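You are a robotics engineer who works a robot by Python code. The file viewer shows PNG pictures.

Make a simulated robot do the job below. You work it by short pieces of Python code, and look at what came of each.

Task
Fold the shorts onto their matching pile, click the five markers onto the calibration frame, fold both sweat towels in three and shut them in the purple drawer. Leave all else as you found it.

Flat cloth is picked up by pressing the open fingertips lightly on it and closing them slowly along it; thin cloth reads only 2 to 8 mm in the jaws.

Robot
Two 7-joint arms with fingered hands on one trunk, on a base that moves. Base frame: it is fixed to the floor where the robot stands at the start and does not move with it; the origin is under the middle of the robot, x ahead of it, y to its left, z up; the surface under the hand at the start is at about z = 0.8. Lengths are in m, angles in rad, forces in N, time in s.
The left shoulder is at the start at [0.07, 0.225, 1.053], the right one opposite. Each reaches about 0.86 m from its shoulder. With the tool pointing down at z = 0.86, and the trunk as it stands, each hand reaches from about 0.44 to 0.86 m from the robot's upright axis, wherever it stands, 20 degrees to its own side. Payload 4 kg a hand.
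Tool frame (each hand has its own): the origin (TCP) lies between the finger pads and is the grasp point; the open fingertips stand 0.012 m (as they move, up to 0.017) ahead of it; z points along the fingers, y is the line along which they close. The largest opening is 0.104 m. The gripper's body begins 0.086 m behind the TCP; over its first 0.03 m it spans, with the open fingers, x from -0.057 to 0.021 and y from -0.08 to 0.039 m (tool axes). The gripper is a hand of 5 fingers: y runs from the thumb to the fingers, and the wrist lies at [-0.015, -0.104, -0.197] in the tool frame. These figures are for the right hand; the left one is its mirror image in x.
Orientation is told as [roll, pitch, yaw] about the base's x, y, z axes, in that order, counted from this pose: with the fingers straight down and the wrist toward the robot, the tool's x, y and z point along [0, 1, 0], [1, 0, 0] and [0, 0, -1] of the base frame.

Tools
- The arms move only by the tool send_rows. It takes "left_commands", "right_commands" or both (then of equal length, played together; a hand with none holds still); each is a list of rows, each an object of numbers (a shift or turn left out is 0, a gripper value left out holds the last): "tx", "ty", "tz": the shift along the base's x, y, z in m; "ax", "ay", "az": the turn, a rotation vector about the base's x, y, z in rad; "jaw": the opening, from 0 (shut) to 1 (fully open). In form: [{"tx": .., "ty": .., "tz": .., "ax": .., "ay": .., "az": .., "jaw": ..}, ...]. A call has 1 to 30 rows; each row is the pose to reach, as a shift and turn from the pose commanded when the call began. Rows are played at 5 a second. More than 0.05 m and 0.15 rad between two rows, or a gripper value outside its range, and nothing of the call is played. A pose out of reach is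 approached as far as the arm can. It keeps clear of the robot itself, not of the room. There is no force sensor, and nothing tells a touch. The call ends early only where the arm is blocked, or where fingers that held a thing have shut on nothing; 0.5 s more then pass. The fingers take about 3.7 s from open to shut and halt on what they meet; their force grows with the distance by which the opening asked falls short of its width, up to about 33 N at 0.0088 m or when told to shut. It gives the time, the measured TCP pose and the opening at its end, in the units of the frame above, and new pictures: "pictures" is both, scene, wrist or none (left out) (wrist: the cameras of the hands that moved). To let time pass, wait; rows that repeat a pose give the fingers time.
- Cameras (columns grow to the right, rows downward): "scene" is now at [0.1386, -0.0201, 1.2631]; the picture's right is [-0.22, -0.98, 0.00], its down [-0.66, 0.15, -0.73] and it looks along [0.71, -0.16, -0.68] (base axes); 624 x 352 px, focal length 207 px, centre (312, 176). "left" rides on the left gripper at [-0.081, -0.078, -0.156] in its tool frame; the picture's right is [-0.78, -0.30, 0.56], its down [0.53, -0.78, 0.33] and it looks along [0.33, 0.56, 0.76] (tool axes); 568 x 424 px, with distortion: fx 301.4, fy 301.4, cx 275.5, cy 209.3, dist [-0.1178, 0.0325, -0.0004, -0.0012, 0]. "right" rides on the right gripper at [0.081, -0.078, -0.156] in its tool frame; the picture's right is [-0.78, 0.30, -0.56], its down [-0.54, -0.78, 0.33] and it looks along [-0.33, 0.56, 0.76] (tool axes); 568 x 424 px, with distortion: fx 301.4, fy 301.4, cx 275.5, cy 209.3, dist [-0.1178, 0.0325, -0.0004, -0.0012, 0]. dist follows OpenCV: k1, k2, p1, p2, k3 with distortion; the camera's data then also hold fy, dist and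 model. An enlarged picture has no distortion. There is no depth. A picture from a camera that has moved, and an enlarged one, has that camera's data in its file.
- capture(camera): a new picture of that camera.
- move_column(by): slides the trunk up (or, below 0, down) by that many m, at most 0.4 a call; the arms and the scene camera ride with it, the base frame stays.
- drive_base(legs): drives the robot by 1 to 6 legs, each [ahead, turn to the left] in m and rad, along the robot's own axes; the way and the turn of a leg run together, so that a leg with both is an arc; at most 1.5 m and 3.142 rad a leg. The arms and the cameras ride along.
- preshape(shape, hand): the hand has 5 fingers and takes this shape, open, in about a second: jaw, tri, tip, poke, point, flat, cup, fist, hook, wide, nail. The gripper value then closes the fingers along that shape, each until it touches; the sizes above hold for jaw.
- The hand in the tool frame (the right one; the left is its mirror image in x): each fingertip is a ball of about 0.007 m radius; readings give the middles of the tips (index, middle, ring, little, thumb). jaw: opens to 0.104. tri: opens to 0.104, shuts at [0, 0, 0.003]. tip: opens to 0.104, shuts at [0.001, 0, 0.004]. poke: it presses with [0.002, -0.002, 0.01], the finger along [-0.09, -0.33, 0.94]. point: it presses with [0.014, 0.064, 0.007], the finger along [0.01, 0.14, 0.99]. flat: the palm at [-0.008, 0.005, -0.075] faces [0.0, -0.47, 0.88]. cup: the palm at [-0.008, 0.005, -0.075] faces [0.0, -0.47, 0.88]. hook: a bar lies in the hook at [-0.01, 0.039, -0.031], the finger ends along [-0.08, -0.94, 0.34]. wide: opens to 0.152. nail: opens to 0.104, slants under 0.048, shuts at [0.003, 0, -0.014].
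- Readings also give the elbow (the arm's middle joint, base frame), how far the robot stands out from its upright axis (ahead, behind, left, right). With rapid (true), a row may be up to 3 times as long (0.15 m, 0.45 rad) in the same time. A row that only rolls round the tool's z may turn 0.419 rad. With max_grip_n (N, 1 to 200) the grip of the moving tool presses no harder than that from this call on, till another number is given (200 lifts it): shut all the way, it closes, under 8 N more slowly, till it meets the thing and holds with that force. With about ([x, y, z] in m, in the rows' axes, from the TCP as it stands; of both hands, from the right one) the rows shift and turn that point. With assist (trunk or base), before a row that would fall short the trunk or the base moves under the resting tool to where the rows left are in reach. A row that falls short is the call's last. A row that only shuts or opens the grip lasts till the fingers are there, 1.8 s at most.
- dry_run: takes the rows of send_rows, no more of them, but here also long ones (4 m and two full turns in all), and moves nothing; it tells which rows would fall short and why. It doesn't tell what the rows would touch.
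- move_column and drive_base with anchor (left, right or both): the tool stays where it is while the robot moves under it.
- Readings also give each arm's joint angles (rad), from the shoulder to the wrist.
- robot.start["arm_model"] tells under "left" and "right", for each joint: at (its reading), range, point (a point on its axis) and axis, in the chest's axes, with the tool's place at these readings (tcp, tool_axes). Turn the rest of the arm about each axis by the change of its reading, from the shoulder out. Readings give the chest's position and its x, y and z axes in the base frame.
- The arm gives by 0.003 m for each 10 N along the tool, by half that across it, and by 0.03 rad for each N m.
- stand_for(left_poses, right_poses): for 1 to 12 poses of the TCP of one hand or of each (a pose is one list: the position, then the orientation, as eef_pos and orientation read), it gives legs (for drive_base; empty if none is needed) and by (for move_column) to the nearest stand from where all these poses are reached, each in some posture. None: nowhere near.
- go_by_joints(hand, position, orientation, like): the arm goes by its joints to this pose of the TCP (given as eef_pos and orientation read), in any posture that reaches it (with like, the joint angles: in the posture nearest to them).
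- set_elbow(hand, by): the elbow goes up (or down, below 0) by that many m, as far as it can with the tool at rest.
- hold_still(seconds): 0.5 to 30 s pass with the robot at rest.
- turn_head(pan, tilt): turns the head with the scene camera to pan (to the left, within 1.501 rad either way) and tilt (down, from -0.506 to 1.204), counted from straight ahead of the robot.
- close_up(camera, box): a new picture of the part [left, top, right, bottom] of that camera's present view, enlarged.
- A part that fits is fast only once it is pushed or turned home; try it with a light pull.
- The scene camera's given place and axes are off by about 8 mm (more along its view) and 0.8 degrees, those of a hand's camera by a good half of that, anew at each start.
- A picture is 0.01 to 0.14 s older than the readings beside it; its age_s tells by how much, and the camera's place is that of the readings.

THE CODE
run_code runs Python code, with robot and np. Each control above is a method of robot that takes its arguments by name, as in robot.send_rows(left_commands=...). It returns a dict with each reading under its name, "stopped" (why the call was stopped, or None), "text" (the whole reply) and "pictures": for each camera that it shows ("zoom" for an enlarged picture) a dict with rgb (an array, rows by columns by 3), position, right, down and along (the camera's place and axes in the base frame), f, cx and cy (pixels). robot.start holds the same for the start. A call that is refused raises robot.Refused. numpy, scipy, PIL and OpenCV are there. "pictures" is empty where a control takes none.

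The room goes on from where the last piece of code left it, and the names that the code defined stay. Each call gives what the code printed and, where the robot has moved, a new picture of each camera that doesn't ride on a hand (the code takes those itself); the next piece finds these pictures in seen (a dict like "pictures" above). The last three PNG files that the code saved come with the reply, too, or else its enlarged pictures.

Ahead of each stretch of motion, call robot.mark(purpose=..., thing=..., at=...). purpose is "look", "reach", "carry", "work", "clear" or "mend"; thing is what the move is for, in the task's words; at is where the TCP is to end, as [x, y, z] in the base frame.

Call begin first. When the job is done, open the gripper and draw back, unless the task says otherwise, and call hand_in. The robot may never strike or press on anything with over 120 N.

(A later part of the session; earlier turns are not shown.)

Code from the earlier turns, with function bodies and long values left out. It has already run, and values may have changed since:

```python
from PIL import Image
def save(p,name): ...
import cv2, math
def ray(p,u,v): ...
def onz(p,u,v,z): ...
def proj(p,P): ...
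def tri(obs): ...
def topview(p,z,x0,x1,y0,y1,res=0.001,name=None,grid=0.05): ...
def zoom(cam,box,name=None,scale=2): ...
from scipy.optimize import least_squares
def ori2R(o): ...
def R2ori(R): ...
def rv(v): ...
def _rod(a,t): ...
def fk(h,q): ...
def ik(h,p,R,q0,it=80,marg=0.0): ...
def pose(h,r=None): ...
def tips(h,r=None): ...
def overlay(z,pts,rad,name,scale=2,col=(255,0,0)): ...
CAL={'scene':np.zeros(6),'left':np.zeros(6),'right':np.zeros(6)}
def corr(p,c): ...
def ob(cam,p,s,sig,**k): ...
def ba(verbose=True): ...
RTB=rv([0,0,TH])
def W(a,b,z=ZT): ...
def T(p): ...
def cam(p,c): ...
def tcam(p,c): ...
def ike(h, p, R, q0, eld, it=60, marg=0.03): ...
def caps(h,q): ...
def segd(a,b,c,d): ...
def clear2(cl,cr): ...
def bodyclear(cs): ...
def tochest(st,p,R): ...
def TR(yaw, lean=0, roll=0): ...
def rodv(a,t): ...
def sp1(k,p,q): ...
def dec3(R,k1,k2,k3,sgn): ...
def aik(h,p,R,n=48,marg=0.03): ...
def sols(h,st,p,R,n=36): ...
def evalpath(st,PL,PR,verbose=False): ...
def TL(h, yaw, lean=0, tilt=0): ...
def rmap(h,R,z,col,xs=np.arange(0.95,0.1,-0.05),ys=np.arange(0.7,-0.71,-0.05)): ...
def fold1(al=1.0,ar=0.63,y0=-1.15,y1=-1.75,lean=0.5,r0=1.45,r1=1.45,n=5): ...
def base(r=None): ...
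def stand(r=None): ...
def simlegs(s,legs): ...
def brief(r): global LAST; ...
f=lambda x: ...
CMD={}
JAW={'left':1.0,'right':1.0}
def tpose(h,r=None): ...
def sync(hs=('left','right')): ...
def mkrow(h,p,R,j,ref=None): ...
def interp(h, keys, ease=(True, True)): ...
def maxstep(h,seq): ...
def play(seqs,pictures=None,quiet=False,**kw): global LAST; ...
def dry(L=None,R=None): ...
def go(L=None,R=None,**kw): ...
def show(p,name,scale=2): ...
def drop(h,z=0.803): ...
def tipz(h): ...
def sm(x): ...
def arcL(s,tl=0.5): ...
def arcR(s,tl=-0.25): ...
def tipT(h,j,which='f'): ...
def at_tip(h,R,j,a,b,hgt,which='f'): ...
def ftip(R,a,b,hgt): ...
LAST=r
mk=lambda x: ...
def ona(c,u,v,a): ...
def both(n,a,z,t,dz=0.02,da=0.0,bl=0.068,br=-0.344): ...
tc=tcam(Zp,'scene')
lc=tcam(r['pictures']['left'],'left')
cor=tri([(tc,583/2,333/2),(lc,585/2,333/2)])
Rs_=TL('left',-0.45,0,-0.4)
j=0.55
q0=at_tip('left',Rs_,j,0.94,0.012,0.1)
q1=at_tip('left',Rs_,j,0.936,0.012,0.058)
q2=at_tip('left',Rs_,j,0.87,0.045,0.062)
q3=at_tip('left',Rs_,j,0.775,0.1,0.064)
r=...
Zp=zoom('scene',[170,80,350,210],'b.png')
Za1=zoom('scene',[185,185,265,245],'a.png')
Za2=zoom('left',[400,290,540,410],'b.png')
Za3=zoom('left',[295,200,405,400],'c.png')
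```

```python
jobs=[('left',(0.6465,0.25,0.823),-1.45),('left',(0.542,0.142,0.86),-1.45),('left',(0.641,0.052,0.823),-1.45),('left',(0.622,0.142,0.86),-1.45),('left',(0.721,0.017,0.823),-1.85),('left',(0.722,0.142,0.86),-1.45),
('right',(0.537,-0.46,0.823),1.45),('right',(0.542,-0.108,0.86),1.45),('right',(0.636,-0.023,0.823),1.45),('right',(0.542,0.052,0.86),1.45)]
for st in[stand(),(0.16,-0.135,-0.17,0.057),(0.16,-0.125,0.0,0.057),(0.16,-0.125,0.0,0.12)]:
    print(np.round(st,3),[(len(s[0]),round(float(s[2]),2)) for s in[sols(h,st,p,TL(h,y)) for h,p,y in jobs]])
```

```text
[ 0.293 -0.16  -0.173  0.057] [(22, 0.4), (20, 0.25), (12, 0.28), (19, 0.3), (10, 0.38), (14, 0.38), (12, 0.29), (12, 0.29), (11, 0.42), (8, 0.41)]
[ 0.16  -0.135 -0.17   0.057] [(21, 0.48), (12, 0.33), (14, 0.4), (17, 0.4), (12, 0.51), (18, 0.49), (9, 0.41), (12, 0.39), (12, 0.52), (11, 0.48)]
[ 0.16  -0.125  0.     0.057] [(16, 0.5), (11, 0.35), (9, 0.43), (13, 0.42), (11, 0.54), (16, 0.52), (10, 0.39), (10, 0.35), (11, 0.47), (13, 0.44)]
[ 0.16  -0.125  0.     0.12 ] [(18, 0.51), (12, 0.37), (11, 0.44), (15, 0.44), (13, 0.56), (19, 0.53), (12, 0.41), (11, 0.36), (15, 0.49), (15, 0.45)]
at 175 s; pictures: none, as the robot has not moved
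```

```python
from scipy.ndimage import map_coordinates, gaussian_filter
def projN(p,P):
    q=np.asarray(P,float)-p['position']; w=q@p['along']
    return np.stack([p['cx']+p['f']*(q@p['right'])/w,p['cy']+p['f']*(q@p['down'])/w],-1)
AN=np.linspace(0,2*np.pi,72,endpoint=False)
def c_ball(c,P,r):
    d=P-c['position'];L=np.linalg.norm(d);d=d/L;e1=np.cross(d,[0.3,0.2,1]);e1/=np.linalg.norm(e1);e2=np.cross(d,e1)
    return P-d*r*r/L+r*math.sqrt(1-r*r/L/L)*(np.cos(AN)[:,None]*e1+np.sin(AN)[:,None]*e2)
def c_disc(c,P,r): return P+r*np.c_[np.cos(AN),np.sin(AN),0*AN]
def fitc(c,kind,P,r,search=0.3,fixr=False,mask=None,sign=1):
    # c: table-frame camera with an enlarged picture; returns point at same depth, radius, inlier share, edge points
    rgb=c['rgb'].astype(float); g=gaussian_filter(rgb[...,2],1.0); fn={'ball':c_ball,'disc':c_disc}[kind]
    x=np.array([0,0,r*1.0]); mk=lambda x:P+x[0]*c['right']+x[1]*c['down']
    for it,s in enumerate((search,search*0.6,0.12,0.08)):
        U=projN(c,fn(c,mk(x),x[2])); ce=U.mean(0); rad=np.linalg.norm(U-ce,axis=1).mean()
        tg=np.roll(U,-1,0)-np.roll(U,1,0); n=np.c_[tg[:,1],-tg[:,0]]; n/=np.linalg.norm(n,axis=1)[:,None]; n*=np.sign(((U-ce)*n).sum(1))[:,None]
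        t=np.arange(-max(2,s*rad),max(2,s*rad),0.25); S=U[:,None]+n[:,None]*t[None,:,None]
        v=map_coordinates(g,[S[...,1]-0.5,S[...,0]-0.5],order=1,mode='nearest'); gr=-sign*np.gradient(v,axis=1)*4
        k=gr.argmax(1); E=S[np.arange(len(U)),k]; w=np.clip(gr.max(1)/3,0,1)*(k>0)*(k<len(t)-1)
        if mask is not None: w=w*mask(E)
        f=lambda y:np.r_[w*((projN(c,fn(c,mk(y),y[2]))-E)*n).sum(1),(y[2]-r)*(1e6 if fixr or it==0 else 10)]
        x=least_squares(f,x,loss='cauchy',f_scale=max(0.5,0.03*rad),x_scale=1e-3).x
    inl=(np.abs(f(x)[:-1])<max(0.8,0.03*rad))&(w>0.3)
    return mk(x),x[2],inl.mean(),E[inl],projN(c,fn(c,mk(x),x[2]))
def zoomat(cm,P,half=0.03):
    full=tcam(robot.capture(camera=cm)['pictures'][cm],cm); u=proj(full,P); H,Wd=full['rgb'].shape[:2]
    hp=max(half/np.linalg.norm(P-full['position'])*full['f'],H/12)
    if not(3<u[0]<Wd-3 and 3<u[1]<H-3): return None
    box=[max(0,u[0]-hp),max(0,u[1]-hp),min(Wd,u[0]+hp),min(H,u[1]+hp)]
    return zoom(cm,box)
def tile(c,P,U=None,E=None,half=0.022,size=300,txt=''):
    u=projN(c,P); hp=half/((P-c['position'])@c['along'])*c['f']; s=size/2/hp
    M=np.array([[s,0,size/2-s*(u[0]-0.5)-0.5],[0,s,size/2-s*(u[1]-0.5)-0.5]]); im=cv2.warpAffine(np.clip(c['rgb']*1.35,0,255).astype(np.uint8),M,(size,size),flags=cv2.INTER_CUBIC)
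    tf=lambda X:((np.asarray(X)-u)*s+size/2-0.5)
    for UU,col in(U or []):
        for q in tf(UU)[::2]: cv2.circle(im,(int(round(q[0])),int(round(q[1]))),1,col,-1)
    cv2.putText(im,txt,(3,14),cv2.FONT_HERSHEY_SIMPLEX,0.45,(255,255,0),1); return im
def sheet(ims,name,cols=4):
    ims=list(ims); ims+= [np.zeros_like(ims[0])]*((-len(ims))%cols)
    Image.fromarray(np.vstack([np.hstack(ims[i:i+cols]) for i in range(0,len(ims),cols)])).save(name)
PTS={'m0':(0.6465,0.2496,0.8186),'m1':(0.6413,0.0523,0.8186),'m2':(0.7213,0.017,0.8186),'m3':(0.6361,-0.0229,0.8186),'m4':(0.5368,-0.4606,0.8186),
     'P0':(0.722,0.142,0.832),'P1':(0.602,0.142,0.832),'P2':(0.542,0.142,0.832),'P3':(0.542,0.052,0.832),'P4':(0.542,-0.108,0.832)}
PTS={k:np.array(v) for k,v in PTS.items()}
c1=tcam(Za1,'scene');c2=tcam(Za2,'left');c3=tcam(Za3,'left')
print(tri([(c1,350/2,156/2),(c3,467/2,198/2)]),tri([(c1,155/2,617/2),(c2,301/2,209/2)]),onz(c2,855/2,585/2,0.832))
print('stud top',tri([(c1,150/2,603/2),(c2,307/2,228/2)]))
print('ball r',55/2/c1['f']*((PTS['m2']-c1['position'])@c1['along']),'post r',30.5/2/c3['f']*((PTS['P0']-c3['position'])@c3['along']))
```

```text
(array([0.7214, 0.143 , 0.8341]), [0.0001, 0.0001]) (array([0.6106, 0.1422, 0.8357]), [0.0001, 0.0001]) [0.5381 0.1428 0.832 ]
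stud top (array([0.6108, 0.1416, 0.8415]), [0.001, 0.001])
ball r 0.012916538412290762 post r 0.007364394711728575
at 175 s; pictures: none, as the robot has not moved
```

```python
for k in PTS:
    if k[0]=='P': PTS[k][2]=0.835
PTS['P1'][0]=0.611
robot.mark(purpose='reach',thing='markers',at=W(0.6465,0.25,0.823).tolist())
r=brief(robot.drive_base(legs=[[-0.13,0]])); sync()
RAD={'m':0.0125,'P':0.007}
MO=[] # observations: cam, picture, name, u, v, radius px scale
def observe(cm,names,search=0.45,keep=True,minin=0.5):
    ims=[]
    for n in names:
        z=zoomat(cm,PTS[n],0.03)
        if z is None: continue
        c=tcam(z,cm); P,rr,q,E,U=fitc(c,'ball' if n[0]=='m' else 'disc',PTS[n],RAD[n[0]],search if n[0]=='m' else search*1.3)
        ok=q>minin and abs(rr/RAD[n[0]]-1)<0.1
        print(cm,n,np.round((P-PTS[n])*1000,1),'r %.2f q %.2f'%(rr*1000,q),'' if ok else 'REJECT')
        if ok and keep: MO.append((cm,z,n,*projN(c,P),rr/((P-c['position'])@c['along'])))
        ims.append(tile(c,P,[(U,(255,0,0))],txt=cm+' '+n))
    return ims
ims=observe('scene',PTS)+observe('left',PTS)+observe('right',PTS)
sheet(ims,'a.png',6)
```

```text
t 176.9 stop None base [ 0.1632 -0.1309 -0.172 ] col 0.057
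 left [0.5986 0.1637 0.9476] ori [ 0.002  0.4   -0.452] gap 0.0569 elbow [0.36 0.39 1.11] q [ 1.41  1.52 -1.19  2.16  1.6  -1.52  0.35]
 right [ 0.6133 -0.3779  0.9192] ori [0.002 0.004 0.002] gap 0.0511 elbow [ 0.35 -0.66  1.07] q [ 1.37  0.96 -1.31  2.25  0.96 -1.41  1.1 ]
scene m0 [-0.6  0.6 -0.5] r 12.16 q 0.82 
scene m1 [-0.3  0.3 -0.2] r 12.31 q 0.92 
scene m2 [-0.3  0.5 -0.2] r 12.26 q 0.94 
scene m3 [-0.2  0.4 -0.2] r 12.27 q 0.88 
scene m4 [-1.4 -0.1 -1.1] r 12.23 q 0.92 
scene P0 [-0.8  0.8 -0.7] r 6.87 q 0.78 
scene P1 [0.  0.7 0. ] r 7.01 q 0.92 
scene P2 [-0.7  1.2 -0.6] r 7.01 q 1.00 
scene P3 [-0.8  0.9 -0.6] r 7.01 q 1.00 
scene P4 [-0.8  0.5 -0.6] r 6.99 q 1.00 
left m0 [-0.7  1.3  0.1] r 12.13 q 0.65 
left m1 [0.5 0.4 0.3] r 12.45 q 0.93 
left m2 [0.7 0.8 0.5] r 12.36 q 0.99 
left m3 [0.8 0.2 0.3] r 12.38 q 0.96 
left P0 [-0.1  1.7  0.4] r 7.11 q 0.64 
left P1 [0.3 1.2 0.4] r 7.05 q 1.00 
left P2 [-1.2  0.9 -0.2] r 7.07 q 1.00 
left P3 [-0.8  0.2 -0.3] r 7.06 q 1.00 
right m4 [-2.2 -1.4 -1. ] r 12.53 q 0.67
at 177 s; pictures: scene, a.png
```

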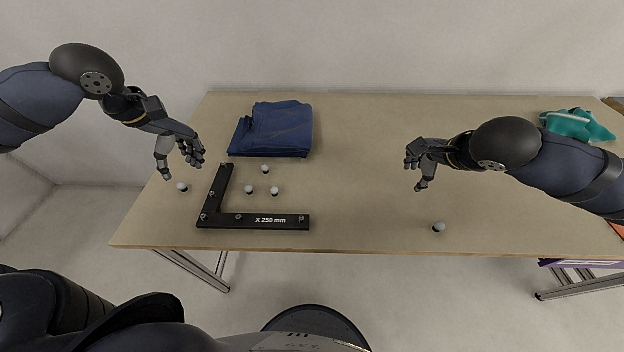

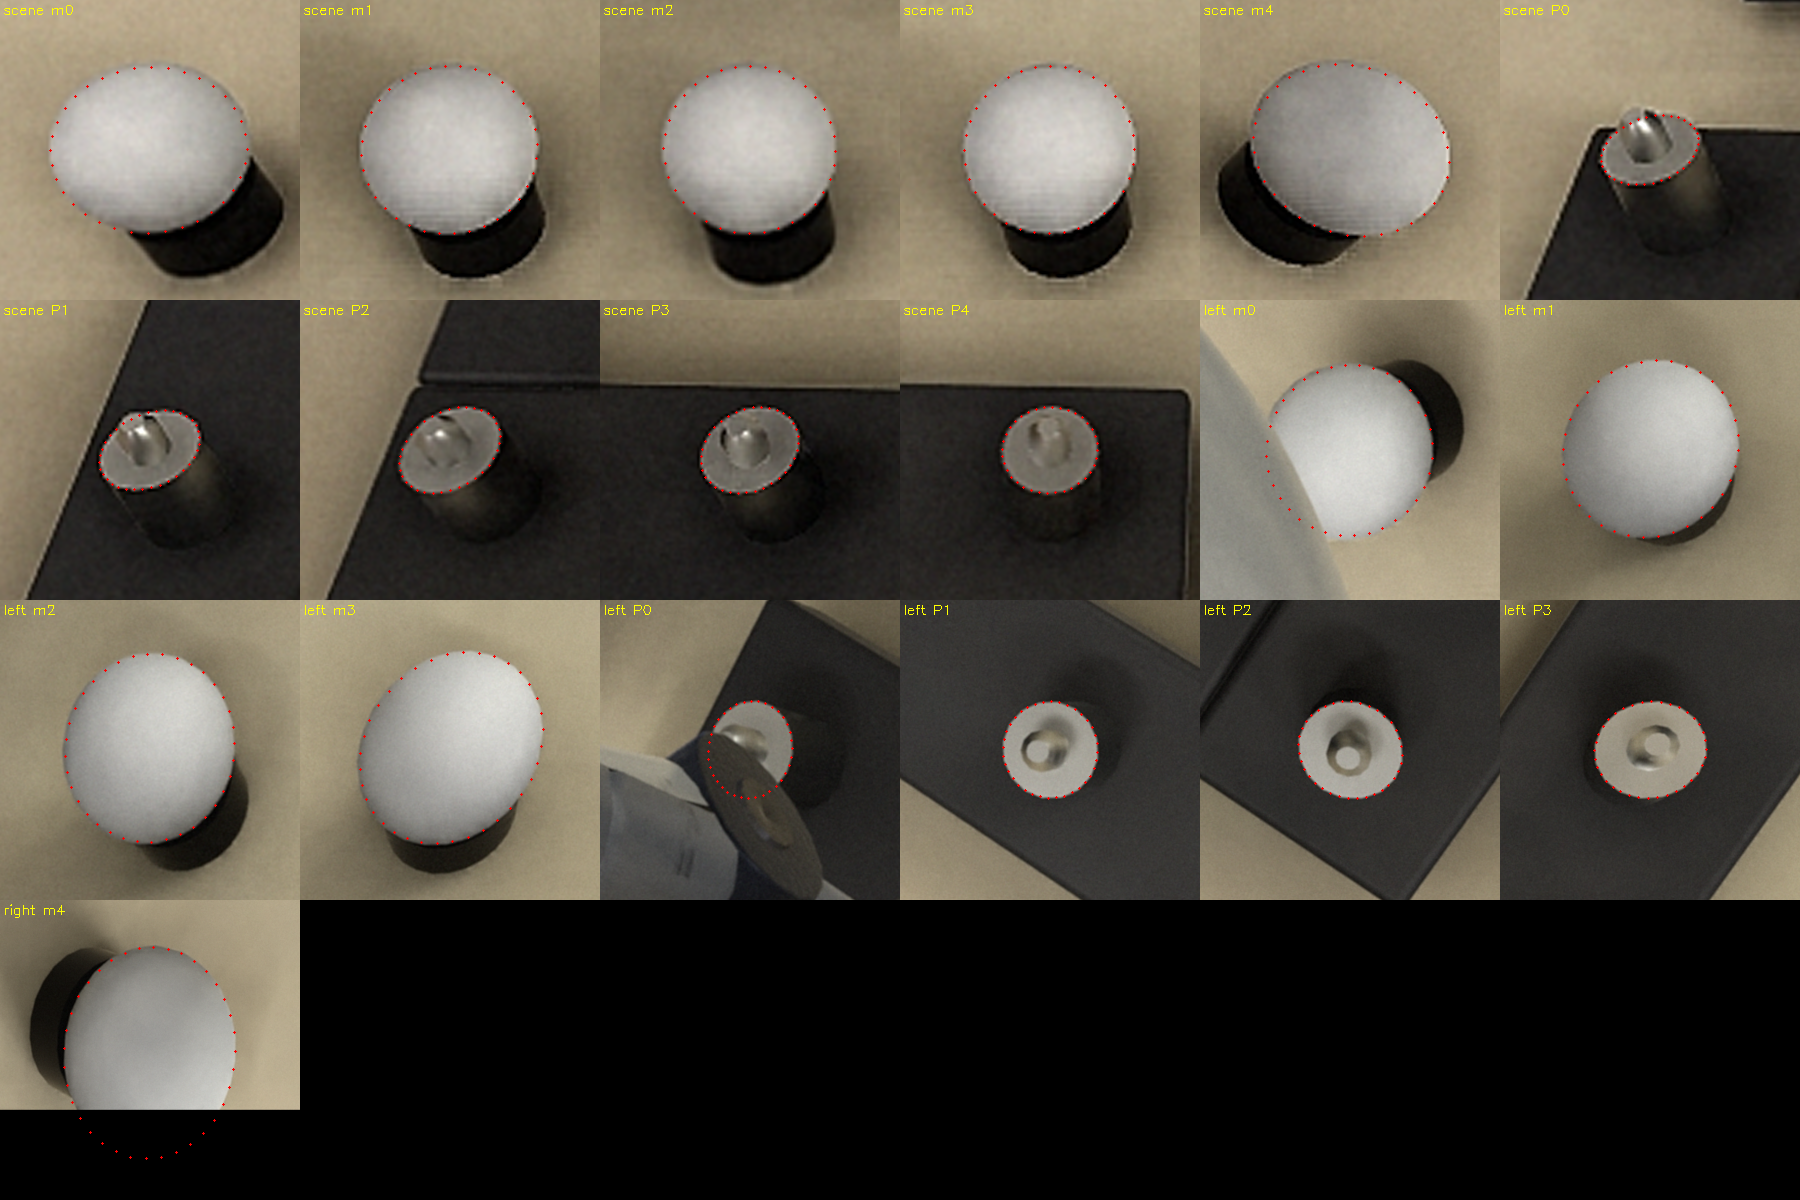

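```python
def fitc(c,kind,P,r,search=0.3,fixr=False,mask=None,sign=1):
    rgb=c['rgb'].astype(float); G=[gaussian_filter(rgb.mean(2),1.0),gaussian_filter(rgb[...,2]-rgb[...,0],1.3)]; fn={'ball':c_ball,'disc':c_disc}[kind]
    x=np.array([0,0,r*1.0]); mk=lambda x:P+x[0]*c['right']+x[1]*c['down']
    for it,s in enumerate((search,search*0.6,0.12,0.08)):
        U=projN(c,fn(c,mk(x),x[2])); ce=U.mean(0); rad=np.linalg.norm(U-ce,axis=1).mean()
        tg=np.roll(U,-1,0)-np.roll(U,1,0); n=np.c_[tg[:,1],-tg[:,0]]; n/=np.linalg.norm(n,axis=1)[:,None]; n*=np.sign(((U-ce)*n).sum(1))[:,None]
        t=np.arange(-max(2,s*rad),max(2,s*rad),0.25); S=U[:,None]+n[:,None]*t[None,:,None]
        g0,g1=[-sign*np.gradient(map_coordinates(g,[S[...,1]-0.5,S[...,0]-0.5],order=1,mode='nearest'),axis=1)*4 for g in G]
        gr=np.maximum(g0,3*g1) if kind=='ball' else g0
        k=gr.argmax(1); E=S[np.arange(len(U)),k]; w=np.clip(gr.max(1)/3,0,1)*(k>0)*(k<len(t)-1)
        if mask is not None: w=w*mask(E)
        f=lambda y:np.r_[w*((projN(c,fn(c,mk(y),y[2]))-E)*n).sum(1),(y[2]-r)*(1e6 if fixr or it==0 else 10)]
        x=least_squares(f,x,loss='cauchy',f_scale=max(0.5,0.02*rad),x_scale=1e-3).x
    inl=(np.abs(f(x)[:-1])<max(0.8,0.03*rad))&(w>0.3)
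    return mk(x),x[2],inl.mean(),E[inl],projN(c,fn(c,mk(x),x[2]))
MO[:]=[o for o in MO if o[2][0]=='P' and (o[0],o[2])!=('left','P0')]
observe('scene',['m0','m1','m2','m3','m4']);observe('left',['m1','m2','m3'])
CAL0={k:v.copy() for k,v in CAL.items()}
def ba2(verbose=True):
    names=sorted({o[2] for o in MO}); cams=['scene','left','right']
    keys=sorted({(o[0],tuple(np.round(o[1]['position'],4)),tuple(np.round(o[1]['along'],4))) for o in MO})
    x0=np.concatenate([CAL[c] for c in cams]+[PTS[n] for n in names]+[np.zeros(6*len(keys))]); N=18+3*len(names)
    sg=np.tile([.002,.002,.003,.003,.003,.003],3); c0=np.concatenate([CAL0[c] for c in cams])
    ki=[keys.index((o[0],tuple(np.round(o[1]['position'],4)),tuple(np.round(o[1]['along'],4)))) for o in MO]
    def f(x):
        P={n:x[18+3*i:21+3*i] for i,n in enumerate(names)}; res=[];rs=[];cache={}
        for o,k in zip(MO,ki):
            if k not in cache: i=cams.index(o[0]); cache[k]=corr(o[1],x[6*i:6*i+6]+x[N+6*k:N+6*k+6])
            c=cache[k]; q=RTB@P[o[2]]-c['position']; w=q@c['along']
            res.append((np.array([q@c['right'],q@c['down']])-w*(np.array(o[3:5])-[o[1]['cx'],o[1]['cy']])/o[1]['f'])/0.00015)
        res.append((x[:18]-c0)/sg); res.append(x[N:]/np.tile([.0003]*3+[.0015]*3,len(keys)))
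        for t in 'mP':
            z=np.array([P[n][2] for n in names if n[0]==t]); res.append((z-z.mean())/0.0002)
        return np.concatenate(res)
    s=least_squares(f,x0,loss='soft_l1',x_scale=0.001,max_nfev=15)
    for i,c in enumerate(cams): CAL[c]=s.x[6*i:6*i+6]
    for i,n in enumerate(names): PTS[n]=s.x[18+3*i:21+3*i]
    if verbose:
        print(CAL,'rms',np.sqrt((s.fun[:2*len(MO)]**2).mean())); print({n:PTS[n] for n in names})
def grip_tcp(h,R,P): return P+[0,0,0.001]-R@np.array([0.0025*(1 if h=='left' else -1),0.001,0.004])
Rm=TL('left',-0.75)
r=go(L=[(8,grip_tcp('left',Rm,PTS['m0'])+[0,0,0.055],Rm,0.38)])
sheet(observe('left',PTS),'a.png',5); ba2()
```

```text
scene m0 [-0.3  0.5 -0.2] r 12.44 q 0.99 
scene m1 [-0.1  0.4 -0.1] r 12.45 q 1.00 
scene m2 [-0.2  0.5 -0.1] r 12.43 q 1.00 
scene m3 [-0.   0.4 -0. ] r 12.42 q 1.00 
scene m4 [-1.1  0.2 -0.9] r 12.47 q 1.00 
left m1 [0.6 0.5 0.3] r 12.52 q 1.00 
left m2 [0.9 1.  0.6] r 12.51 q 1.00 
left m3 [0.9 0.3 0.4] r 12.51 q 1.00 
t 179.0 stop None base [ 0.1632 -0.1309 -0.172 ] col 0.057
 left [0.6439 0.2494 0.8794] ori [ 0.002 -0.002 -0.743] gap 0.0382 elbow [0.28 0.41 1.13] q [ 1.29  1.79 -1.45  1.93  1.92 -0.83 -0.59]
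 right [ 0.6127 -0.378   0.9196] ori [0.002 0.002 0.002] gap 0.0511 elbow [ 0.35 -0.66  1.07] q [ 1.37  0.96 -1.31  2.25  0.96 -1.41  1.1 ]
left joints allow a turn about the tool's z of: [2.793, -2.967]
   left err [-0.2  0.9  0.8] mm [ 0.    -0.003  0.007] gap 0.0382
left m0 [ 0.5 -0.1  0.4] r 12.58 q 1.00 
left m1 [ 1.4 -1.   1.3] r 12.53 q 1.00 
left m2 [ 1.7 -0.1  1.5] r 12.52 q 0.99 
left P0 [0.9 0.2 0.7] r 7.04 q 0.74 
left P1 [ 1.1 -0.4  1. ] r 7.05 q 1.00 
left P2 [-0.3 -1.4 -0. ] r 7.09 q 1.00 
left P3 [ 0.2 -2.1  0.5] r 7.07 q 0.92 
{'scene': array([-0.0026,  0.0015, -0.004 ,  0.0124,  0.0077,  0.0035]), 'left': array([ 0.0007, -0.0001,  0.0076, -0.0038, -0.0035, -0.0001]), 'right': array([ 0.0007,  0.0005,  0.0082,  0.0032, -0.0066, -0.0023])} rms 0.35711450919534254
{'P0': array([0.7215, 0.1425, 0.8349]), 'P1': array([0.6114, 0.1423, 0.8352]), 'P2': array([0.5412, 0.1421, 0.8354]), 'P3': array([0.5414, 0.052 , 0.8353]), 'P4': array([ 0.5416, -0.1081,  0.8352]), 'm0': array([0.646 , 0.2494, 0.8188]), 'm1': array([0.6416, 0.0522, 0.8189]), 'm2': array([0.7219, 0.0173, 0.8187]), 'm3': array([ 0.6368, -0.0229,  0.8188]), 'm4': array([ 0.5367, -0.4607,  0.8188])}
at 179 s; pictures: scene, a.png
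```

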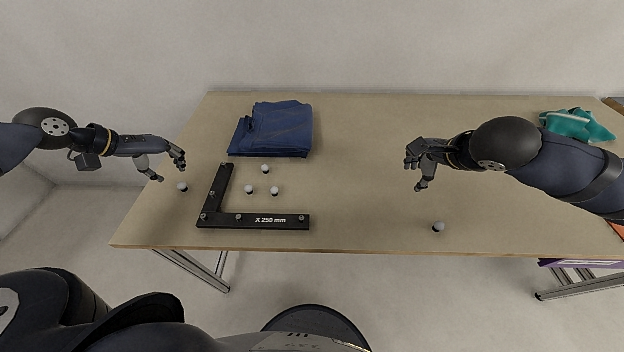

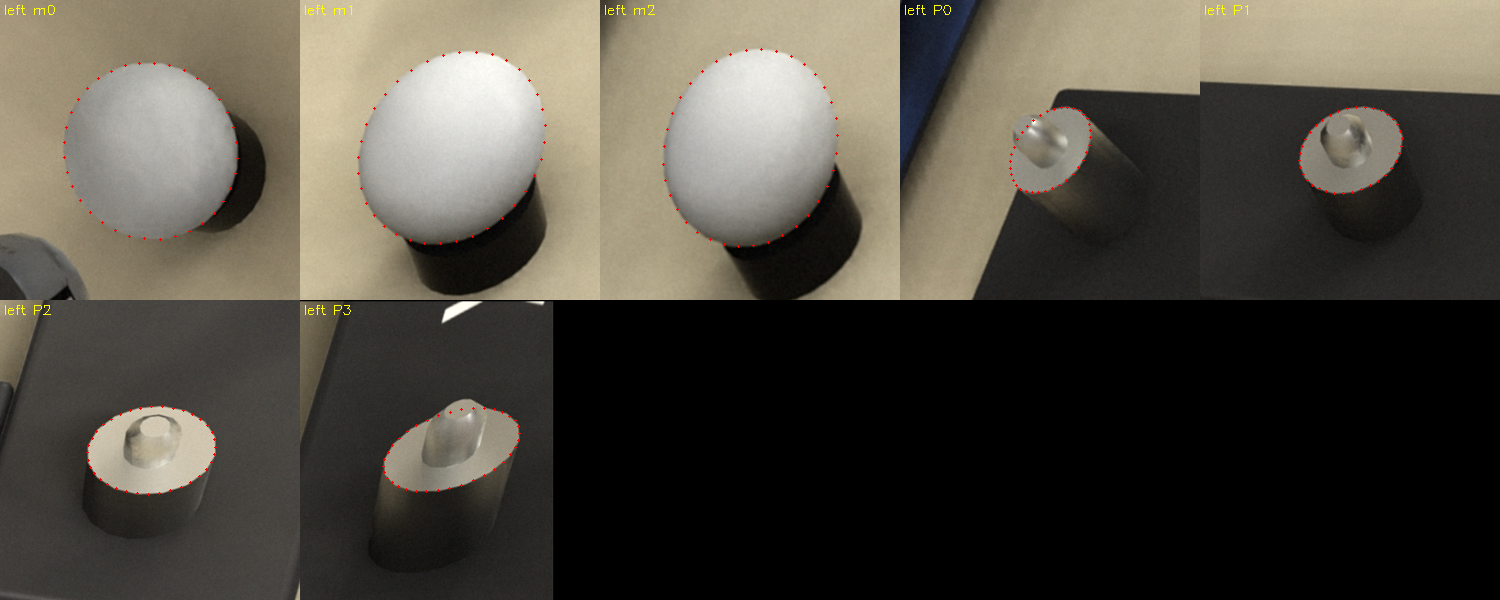

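```python
def rim_pts(c,B,n,hb,rb):
    e1=np.cross(n,[1,0,0.]);e1/=np.linalg.norm(e1);e2=np.cross(n,e1)
    return B-hb*n+rb*(np.cos(AN)[:,None]*e1+np.sin(AN)[:,None]*e2)
def fitrim(cs,B,hb=0.0187,rb=0.0095,free=False,n0=(0,0)):
    # tilt (or size) of the black foot from its lower rim, where black meets a lighter ground
    mk=lambda x:(np.array([0,0,1.]),x[0],x[1]) if free else(np.array([x[0],x[1],math.sqrt(1-x[0]**2-x[1]**2)]),hb,rb)
    x=np.array([hb,rb]) if free else np.array(n0,float)
    for s in(0.004,0.002,0.001,0.0007):
        D=[]
        for c,Bc in zip(cs,B):
            n,h_,r_=mk(x); X=rim_pts(c,Bc,n,h_,r_); U=projN(c,X); ce=U.mean(0); sc=c['f']/((Bc-c['position'])@c['along'])
            tg=np.roll(U,-1,0)-np.roll(U,1,0); nn=np.c_[tg[:,1],-tg[:,0]]; nn/=np.linalg.norm(nn,axis=1)[:,None]; nn*=np.sign(((U-ce)*nn).sum(1))[:,None]
            dn=ce-projN(c,Bc); dn/=np.linalg.norm(dn)
            v=X-c['position']; v/=np.linalg.norm(v,axis=1)[:,None]; dist=np.linalg.norm(np.cross(v,Bc-c['position']),axis=1)
            vis=(nn@dn>0.1)&(dist>0.0133)
            t=np.arange(-s*sc,s*sc,0.25); S=U[:,None]+nn[:,None]*t[None,:,None]; g=gaussian_filter(c['rgb'].mean(2),1.0)
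            val=map_coordinates(g,[S[...,1]-0.5,S[...,0]-0.5],order=1,mode='nearest'); gr=np.gradient(val,axis=1)*4*(val<60)
            k=gr.argmax(1); E=S[np.arange(len(U)),k]; w=np.clip(gr.max(1)/3,0,1)*vis*(k>0)*(k<len(t)-1); D.append((c,Bc,E,nn,w,sc))
        f=lambda y:np.concatenate([w*((projN(c,rim_pts(c,Bc,*mk(y)))-E)*nn).sum(1)/sc/0.0002 for c,Bc,E,nn,w,sc in D]+[(y-x)*(0 if free else 2)])
        x=least_squares(f,x,loss='cauchy',x_scale=1e-3 if free else 0.05).x
    return mk(x),[int((d[4]>0.5).sum()) for d in D],[projN(c,rim_pts(c,Bc,*mk(x))) for c,Bc in zip(cs,B)]
oo=[o for o in MO if o[2][0]=='m']; cs=[tcam(o[1],o[0]) for o in oo]
Bs=[]
for c,o in zip(cs,oo):
    p0,d=ray(c,o[3],o[4]); Bs.append(p0+d*((PTS[o[2]]-p0)@d))
res=fitrim(cs,Bs,free=True); print(res[:2]); HB,RB=res[0][1:]
def offs(h): return tpose(h)[0]-CMD[h][0]
g=grip_tcp('left',Rm,PTS['m0'])-offs('left')
r=go(L=[(6,g,None,None)],quiet=True)
r=go(L=[(5,None,None,0.0),(2,None,None,None)],max_grip_n=10); print(r['left_fingertips'])
def inhand(h,guess,name='a.png',extra=()):
    cs=[];Bs=[];ims=[]
    for cm in(h,'scene'):
        c=tcam(zoomat(cm,guess,0.035),cm); P,rr,q,E,U=fitc(c,'ball',guess,0.0125,0.3,fixr=True); cs.append(c);Bs.append(P); print(cm,'ball',P,'q %.2f'%q)
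    X,e=tri([(c,*projN(c,P)) for c,P in zip(cs,Bs)]); print('tri',X,e)
    (n,_,_),cnt,Us=fitrim(cs,Bs,HB,RB); print('axis',n,cnt)
    for c,P,U in zip(cs,Bs,Us): ims.append(tile(c,P-[0,0,0.008],[(projN(c,c_ball(c,P,0.0125)),(255,0,0)),(U,(0,255,0))]+[(projN(c,e_),(0,255,255)) for e_ in extra],half=0.03,size=560))
    sheet(ims,name,2); return X,n,Bs
X,n,Bs=inhand('left',PTS['m0'])
```

```text
((array([0., 0., 1.]), np.float64(0.020010104603944808), np.float64(0.009462644608832784)), [34, 34, 35, 34, 34, 20, 34, 31, 32, 34, 35])
   left err [-0.4  0.1  0.6] mm [ 0.    -0.003 -0.002] gap 0.0392
t 183.9 stop None base [ 0.1632 -0.1309 -0.172 ] col 0.057
 left [0.6434 0.2474 0.8237] ori [ 0.002 -0.002 -0.752] gap 0.0198 elbow [0.29 0.4  1.12] q [ 1.22  1.75 -1.55  1.9   1.93 -0.67 -0.67]
 right [ 0.6127 -0.3779  0.9196] ori [0.002 0.002 0.002] gap 0.0511 elbow [ 0.35 -0.66  1.07] q [ 1.37  0.96 -1.31  2.25  0.96 -1.41  1.1 ]
left joints allow a turn about the tool's z of: [2.793, -2.967]
   left err [-0.4  0.1  0.7] mm [ 0.    -0.003 -0.002] gap 0.0198
[[-0.0062, 0.0169, 0.0044], [0.0106, 0.017, 0.0043], [0.0282, 0.0121, -0.0006], [0.0421, 0.015, -0.0119], [-0.0002, -0.0148, 0.0017]]
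left ball [0.6477 0.2479 0.8204] q 0.83
scene ball [0.6475 0.2481 0.8199] q 0.68
tri [0.6475 0.2479 0.8203] [0.0002, 0.0002]
axis [ 0.0496 -0.0386  0.998 ] [22, 34]
at 184 s; pictures: scene, a.png
```

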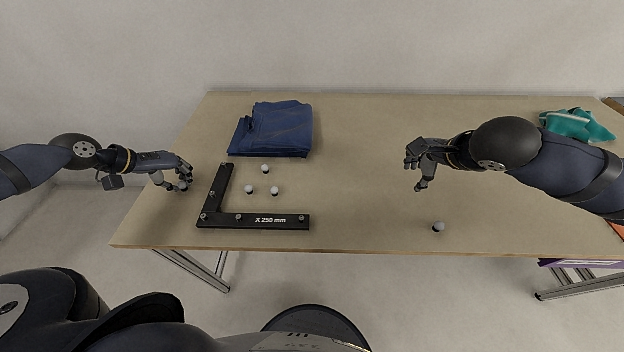

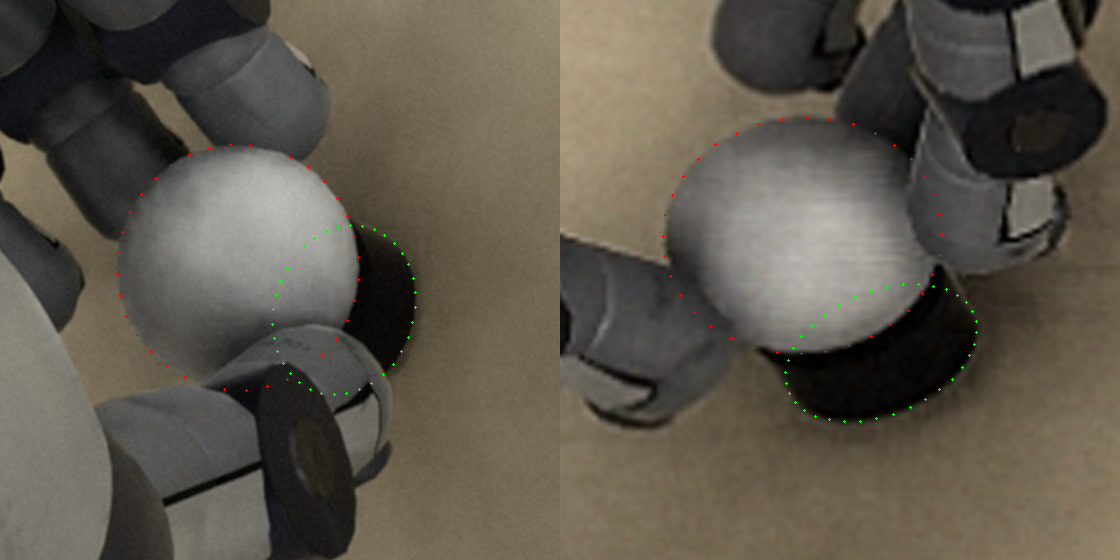

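```python
HOLD={}
def sethold(h,X,n):
    p,R=tpose(h); HOLD[h]=(R.T@(X-p),R.T@n); print('hold',HOLD[h])
def over(h,peg,dz,Rn):
    bt,nt=HOLD[h]; n=Rn@nt; ax=np.cross(n,[0,0,1.]); R=rv(ax/max(np.linalg.norm(ax),1e-9)*math.asin(np.linalg.norm(ax)))@Rn
    return PTS[peg]+[0,0,dz+HB]-R@bt,R
sethold('left',X,n)
o=offs('left'); p,R=over('left','P2',0.012,Rm); p=p-o
robot.mark(purpose='carry',thing='marker',at=W(*(p-[0,0,0.012])).tolist())
c0=CMD['left'][0]
r=go(L=[(4,c0+[-0.005,-0.005,0.04],None,None),(8,p+[0.005,0.005,0.015],R,None),(4,p,None,None)])
def ballnow(h): p,R=tpose(h); return p+R@HOLD[h][0]
def check(h,peg,name='a.png'):
    g=ballnow(h); cs=[];Bs=[];ims=[];Ps=[]
    for cm in(h,'scene'):
        c=tcam(zoomat(cm,g-[0,0,0.012],0.045),cm); P,rr,q,E,U=fitc(c,'ball',g,0.0125,0.25,fixr=True); cs.append(c);Bs.append(P)
        Q,r2,q2,E2,U2=fitc(c,'disc',PTS[peg],0.007,0.3,fixr=True); Ps.append(Q)
        print(cm,'ball',np.round((P-g)*1000,1),'q %.2f'%q,'peg',np.round((Q-PTS[peg])*1000,1),'q %.2f'%q2)
        n=tpose(h)[1]@HOLD[h][1]
        ims.append(tile(c,P-[0,0,0.015],[(U,(255,0,0)),(projN(c,rim_pts(c,P,n,HB,RB)),(0,255,0)),(U2,(0,255,255))],half=0.035,size=600))
    X,e=tri([(c,*projN(c,P)) for c,P in zip(cs,Bs)]); print('ball - peg',np.round((X-PTS[peg]-[0,0,HB])*1000,2),e,'axis',n)
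    sheet(ims,name,2); return X
X=check('left','P2')
```

```text
hold (array([0.0031, 0.0027, 0.0034]), array([ 0.0077,  0.0646, -0.9979]))
t 187.5 stop None base [ 0.1632 -0.1309 -0.172 ] col 0.057
 left [0.5369 0.1413 0.8715] ori [ 0.005 -0.065 -0.75 ] gap 0.0173 elbow [0.22 0.4  1.15] q [ 1.21  2.   -1.52  2.47  1.54 -0.57 -0.15]
 right [ 0.6126 -0.3779  0.9197] ori [0.002 0.002 0.002] gap 0.0511 elbow [ 0.35 -0.66  1.07] q [ 1.37  0.96 -1.31  2.25  0.96 -1.41  1.1 ]
left joints allow a turn about the tool's z of: [3.665, 0.0]
   left err [-0.5 -0.3  1.6] mm [-0.002  0.002  0.   ] gap 0.0173
left ball [-0.2  0.4 -0.3] q 0.88 peg [-0.2  0.1 -0.2] q 0.56
scene ball [-0.2 -0.1 -0.1] q 0.75 peg [-0.  0. -0.] q 0.71
ball - peg [ 0.17 -0.03 11.91] [0.0, 0.0] axis [0.0016 0.0022 1.    ]
at 187 s; pictures: scene, a.png
```

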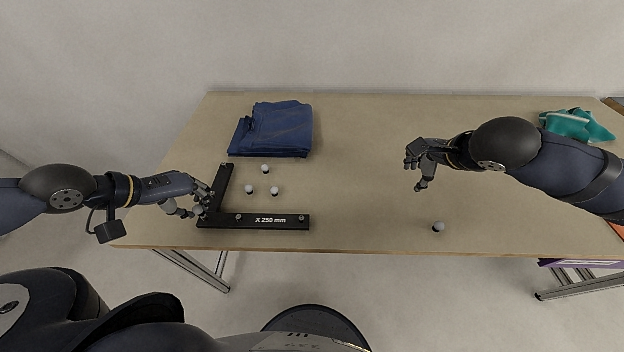

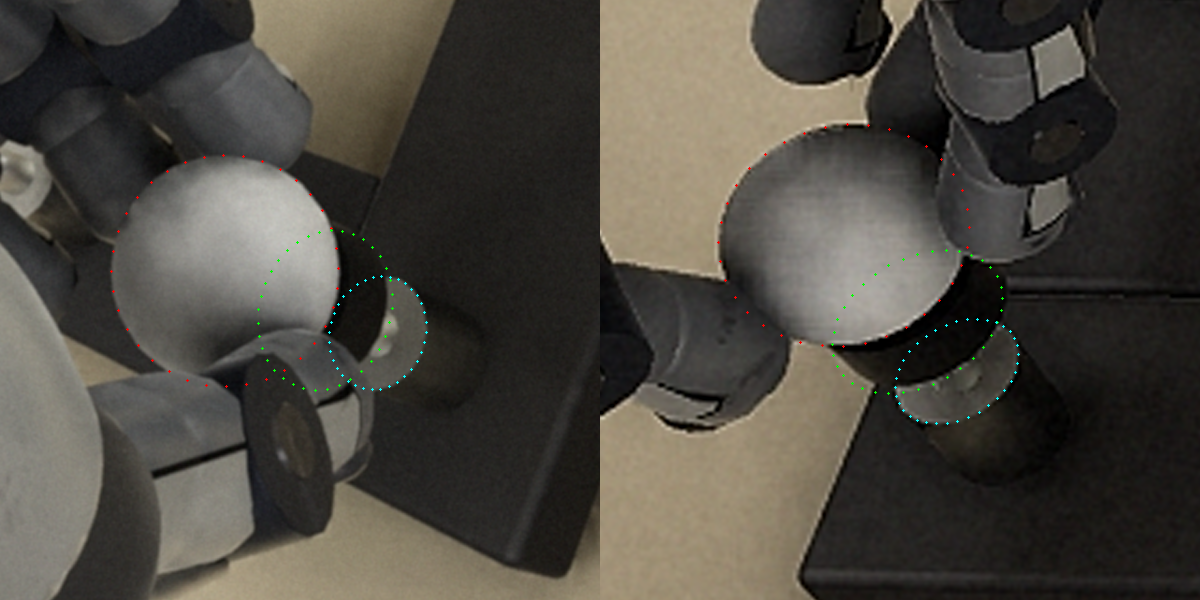

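```python
def check(h,peg,name='a.png',upd=True):
    g=ballnow(h); cs=[];Bs=[];ims=[];Ds=[]
    for cm in(h,'scene'):
        c=tcam(zoomat(cm,g-[0,0,0.012],0.045),cm); P,rr,q,E,U=fitc(c,'ball',g,0.0125,0.25,fixr=True); cs.append(c);Bs.append(P)
        Ds.append((U,projN(c,c_disc(c,PTS[peg],0.007)))); print(cm,'ball',np.round((P-g)*1000,1),'q %.2f'%q,end='; ')
    X,e=tri([(c,*projN(c,P)) for c,P in zip(cs,Bs)]); n=tpose(h)[1]@HOLD[h][1]
    (n2,_,_),cnt,Us=fitrim(cs,Bs,HB,RB,n0=n[:2])
    print('\nball - peg',np.round((X-PTS[peg]-[0,0,HB])*1000,2),e,'axis',n,'->',n2,cnt,'foot',np.round((X-HB*n2-PTS[peg])*1000,2))
    for c,P,U,D in zip(cs,Bs,Us,Ds): ims.append(tile(c,P-[0,0,0.015],[(D[0],(255,0,0)),(U,(0,255,0)),(D[1],(0,255,255))],half=0.035,size=600))
    sheet(ims,name,2)
    if upd: sethold(h,X,n2)
    return X,n2
X,n=check('left','P2')
```

```text
left ball [-0.2  0.4 -0.3] q 0.88; scene ball [-0.2 -0.1 -0.1] q 0.78; 
ball - peg [ 0.18 -0.02 11.89] [0.0, 0.0] axis [0.0016 0.0022 1.    ] -> [-0.062   0.0135  0.998 ] [26, 34] foot [ 1.42 -0.29 11.93]
hold (array([0.0036, 0.0025, 0.0044]), array([-0.0273,  0.0104, -0.9996]))
at 187 s; pictures: a.png
```

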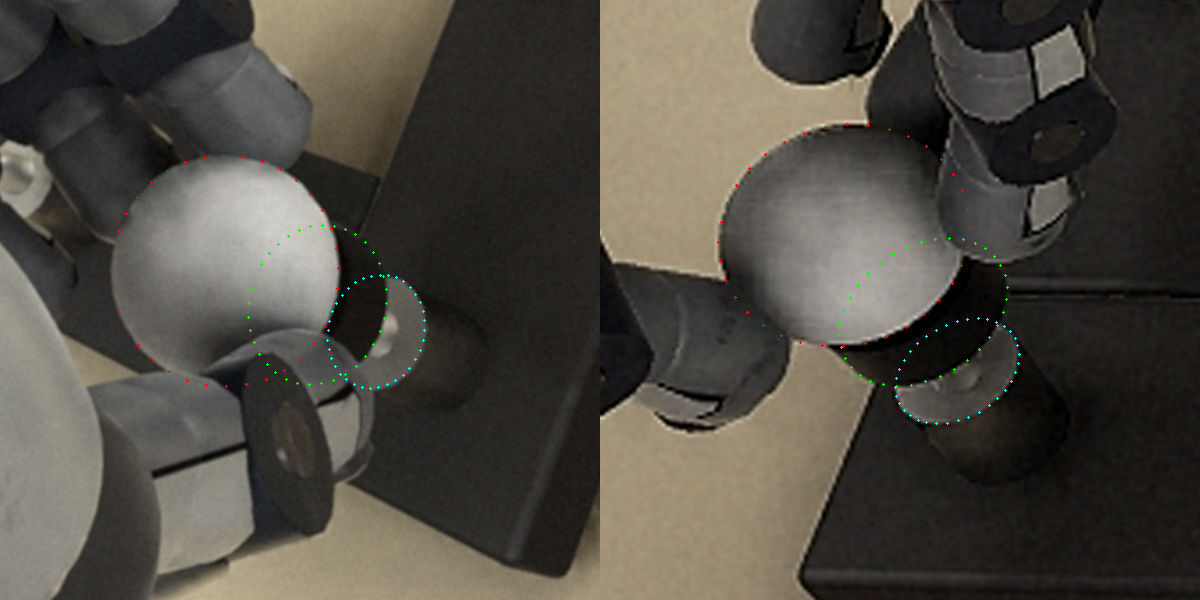

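```python
o=offs('left'); OFF={'left':o}
K=[(n_,over('left','P2',dz,Rm)[0]-o,over('left','P2',dz,Rm)[1],None) for n_,dz in((3,0.0085),(4,0.003))]
robot.mark(purpose='work',thing='marker',at=W(*K[-1][1]).tolist())
r=go(L=K); print(r['left_fingertips'])
X,n=check('left','P2',upd=False)
```

```text
t 189.0 stop None base [ 0.1632 -0.1309 -0.172 ] col 0.057
 left [0.5373 0.1418 0.8629] ori [-0.028 -0.01  -0.748] gap 0.0187 elbow [0.23 0.4  1.15] q [ 1.19  1.96 -1.51  2.44  1.55 -0.62 -0.13]
 right [ 0.6126 -0.3779  0.9196] ori [0.002 0.002 0.002] gap 0.0511 elbow [ 0.35 -0.66  1.07] q [ 1.37  0.96 -1.31  2.25  0.96 -1.41  1.1 ]
left joints allow a turn about the tool's z of: [3.491, -0.175]
   left err [-0.2  0.2  1.6] mm [-0.     0.001  0.002] gap 0.0187
[[-0.0069, 0.0164, 0.0048], [0.0111, 0.0172, 0.0029], [0.0282, 0.0121, -0.0006], [0.0421, 0.015, -0.0119], [-0.0013, -0.016, 0.0025]]
left ball [ 0. -0.  0.] q 0.81; scene ball [-0. -0. -0.] q 0.78; 
ball - peg [0.34 0.52 2.98] [0.0, 0.0] axis [0.0007 0.0002 1.    ] -> [ 0.0315 -0.004   0.9995] [18, 27] foot [-0.29  0.61  2.99]
at 189 s; pictures: scene, a.png
```

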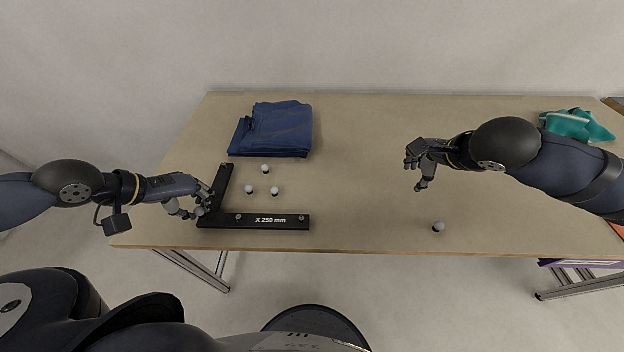

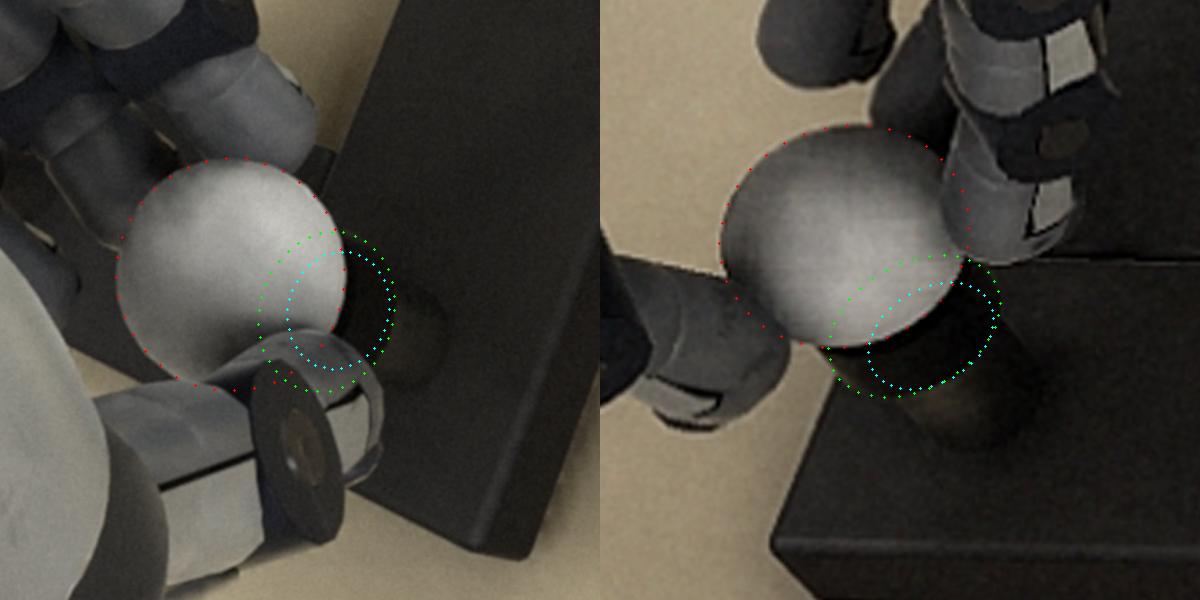

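```python
def ballh(h,peg):
    g=PTS[peg]+[0,0,HB+0.001]; O=[]
    for cm in(h,'scene'):
        c=tcam(zoomat(cm,g,0.035),cm); P,rr,q,E,U=fitc(c,'ball',g,0.0125,0.3,fixr=True); O.append((c,*projN(c,P)))
    X,e=tri(O); return np.round((X-PTS[peg]-[0,0,HB])*1000,2)
c0=CMD['left'][0].copy()
for d in(0.004,0.007):
    r=go(L=[(3,c0-[0,0,d],None,None)],quiet=True); print(d,'give',np.round((offs('left')-o)*1000,1),'ball',ballh('left','P2'),r['left_fingertips'][0],r['left_fingertips'][4])
X,n=check('left','P2',upd=False)
```

```text
left err [-0.1  0.2  2.3] mm [-0.002 -0.001  0.002] gap 0.0194
0.004 give [0.4 0.6 0.7] ball [0.31 0.75 0.52] [-0.0057, 0.0161, 0.0031] [-0.0013, -0.016, 0.0025]
   left err [-0.1 -0.5  3.7] mm [-0.001 -0.004  0.002] gap 0.0198
0.007 give [ 0.4 -0.2  2.1] ball [ 0.12  0.3  -0.21] [-0.0059, 0.0155, 0.0027] [-0.0003, -0.0162, 0.0032]
left ball [0.7 0.4 0.5] q 0.78; scene ball [0.4 1.2 0.3] q 0.79; 
ball - peg [ 0.11  0.21 -0.1 ] [0.0001, 0.0001] axis [-0.0036  0.0015  1.    ] -> [ 0.014  -0.0018  0.9999] [13, 26] foot [-0.17  0.25 -0.09]
at 191 s; pictures: scene, a.png
```

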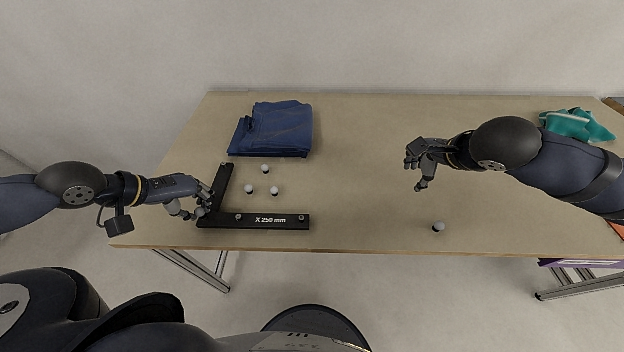

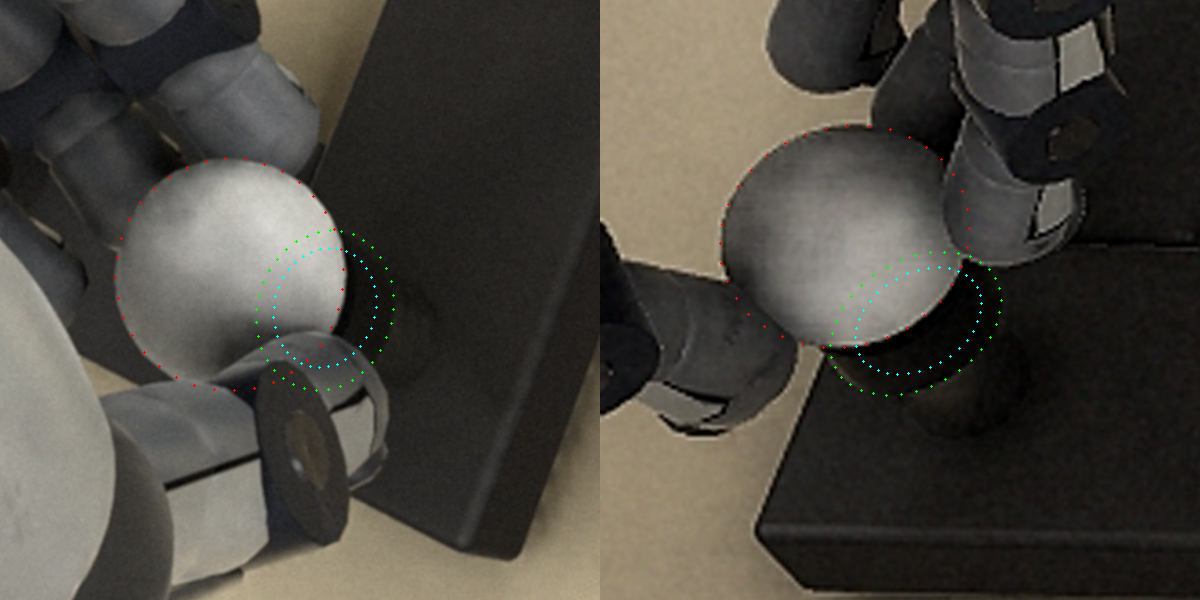

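```python
for d,n_ in((0.010,2),(0.001,4)):
    r=go(L=[(n_,c0-[0,0,d],None,None)],quiet=True); print(d,'give',np.round((offs('left')-o)*1000,1),'ball',ballh('left','P2'),r['left_fingertips'][0],r['left_fingertips'][4])
```

```text
left err [ 0.1 -0.9  5.4] mm [-0.003 -0.005  0.002] gap 0.0202
0.01 give [ 0.6 -0.5  3.8] ball [ 0.31  0.41 -0.49] [-0.0059, 0.0155, 0.0027] [0.0001, -0.018, 0.0027]
   left err [ 0.  -0.7 -0.6] mm [-0.002  0.001 -0.   ] gap 0.0194
0.001 give [ 0.5 -0.3 -2.2] ball [ 0.61 -0.02  1.04] [-0.0056, 0.0164, 0.0035] [-0.0013, -0.0163, 0.0026]
at 193 s; pictures: scene, 309_zoom.png, 312_zoom.png, 314_zoom.png
```

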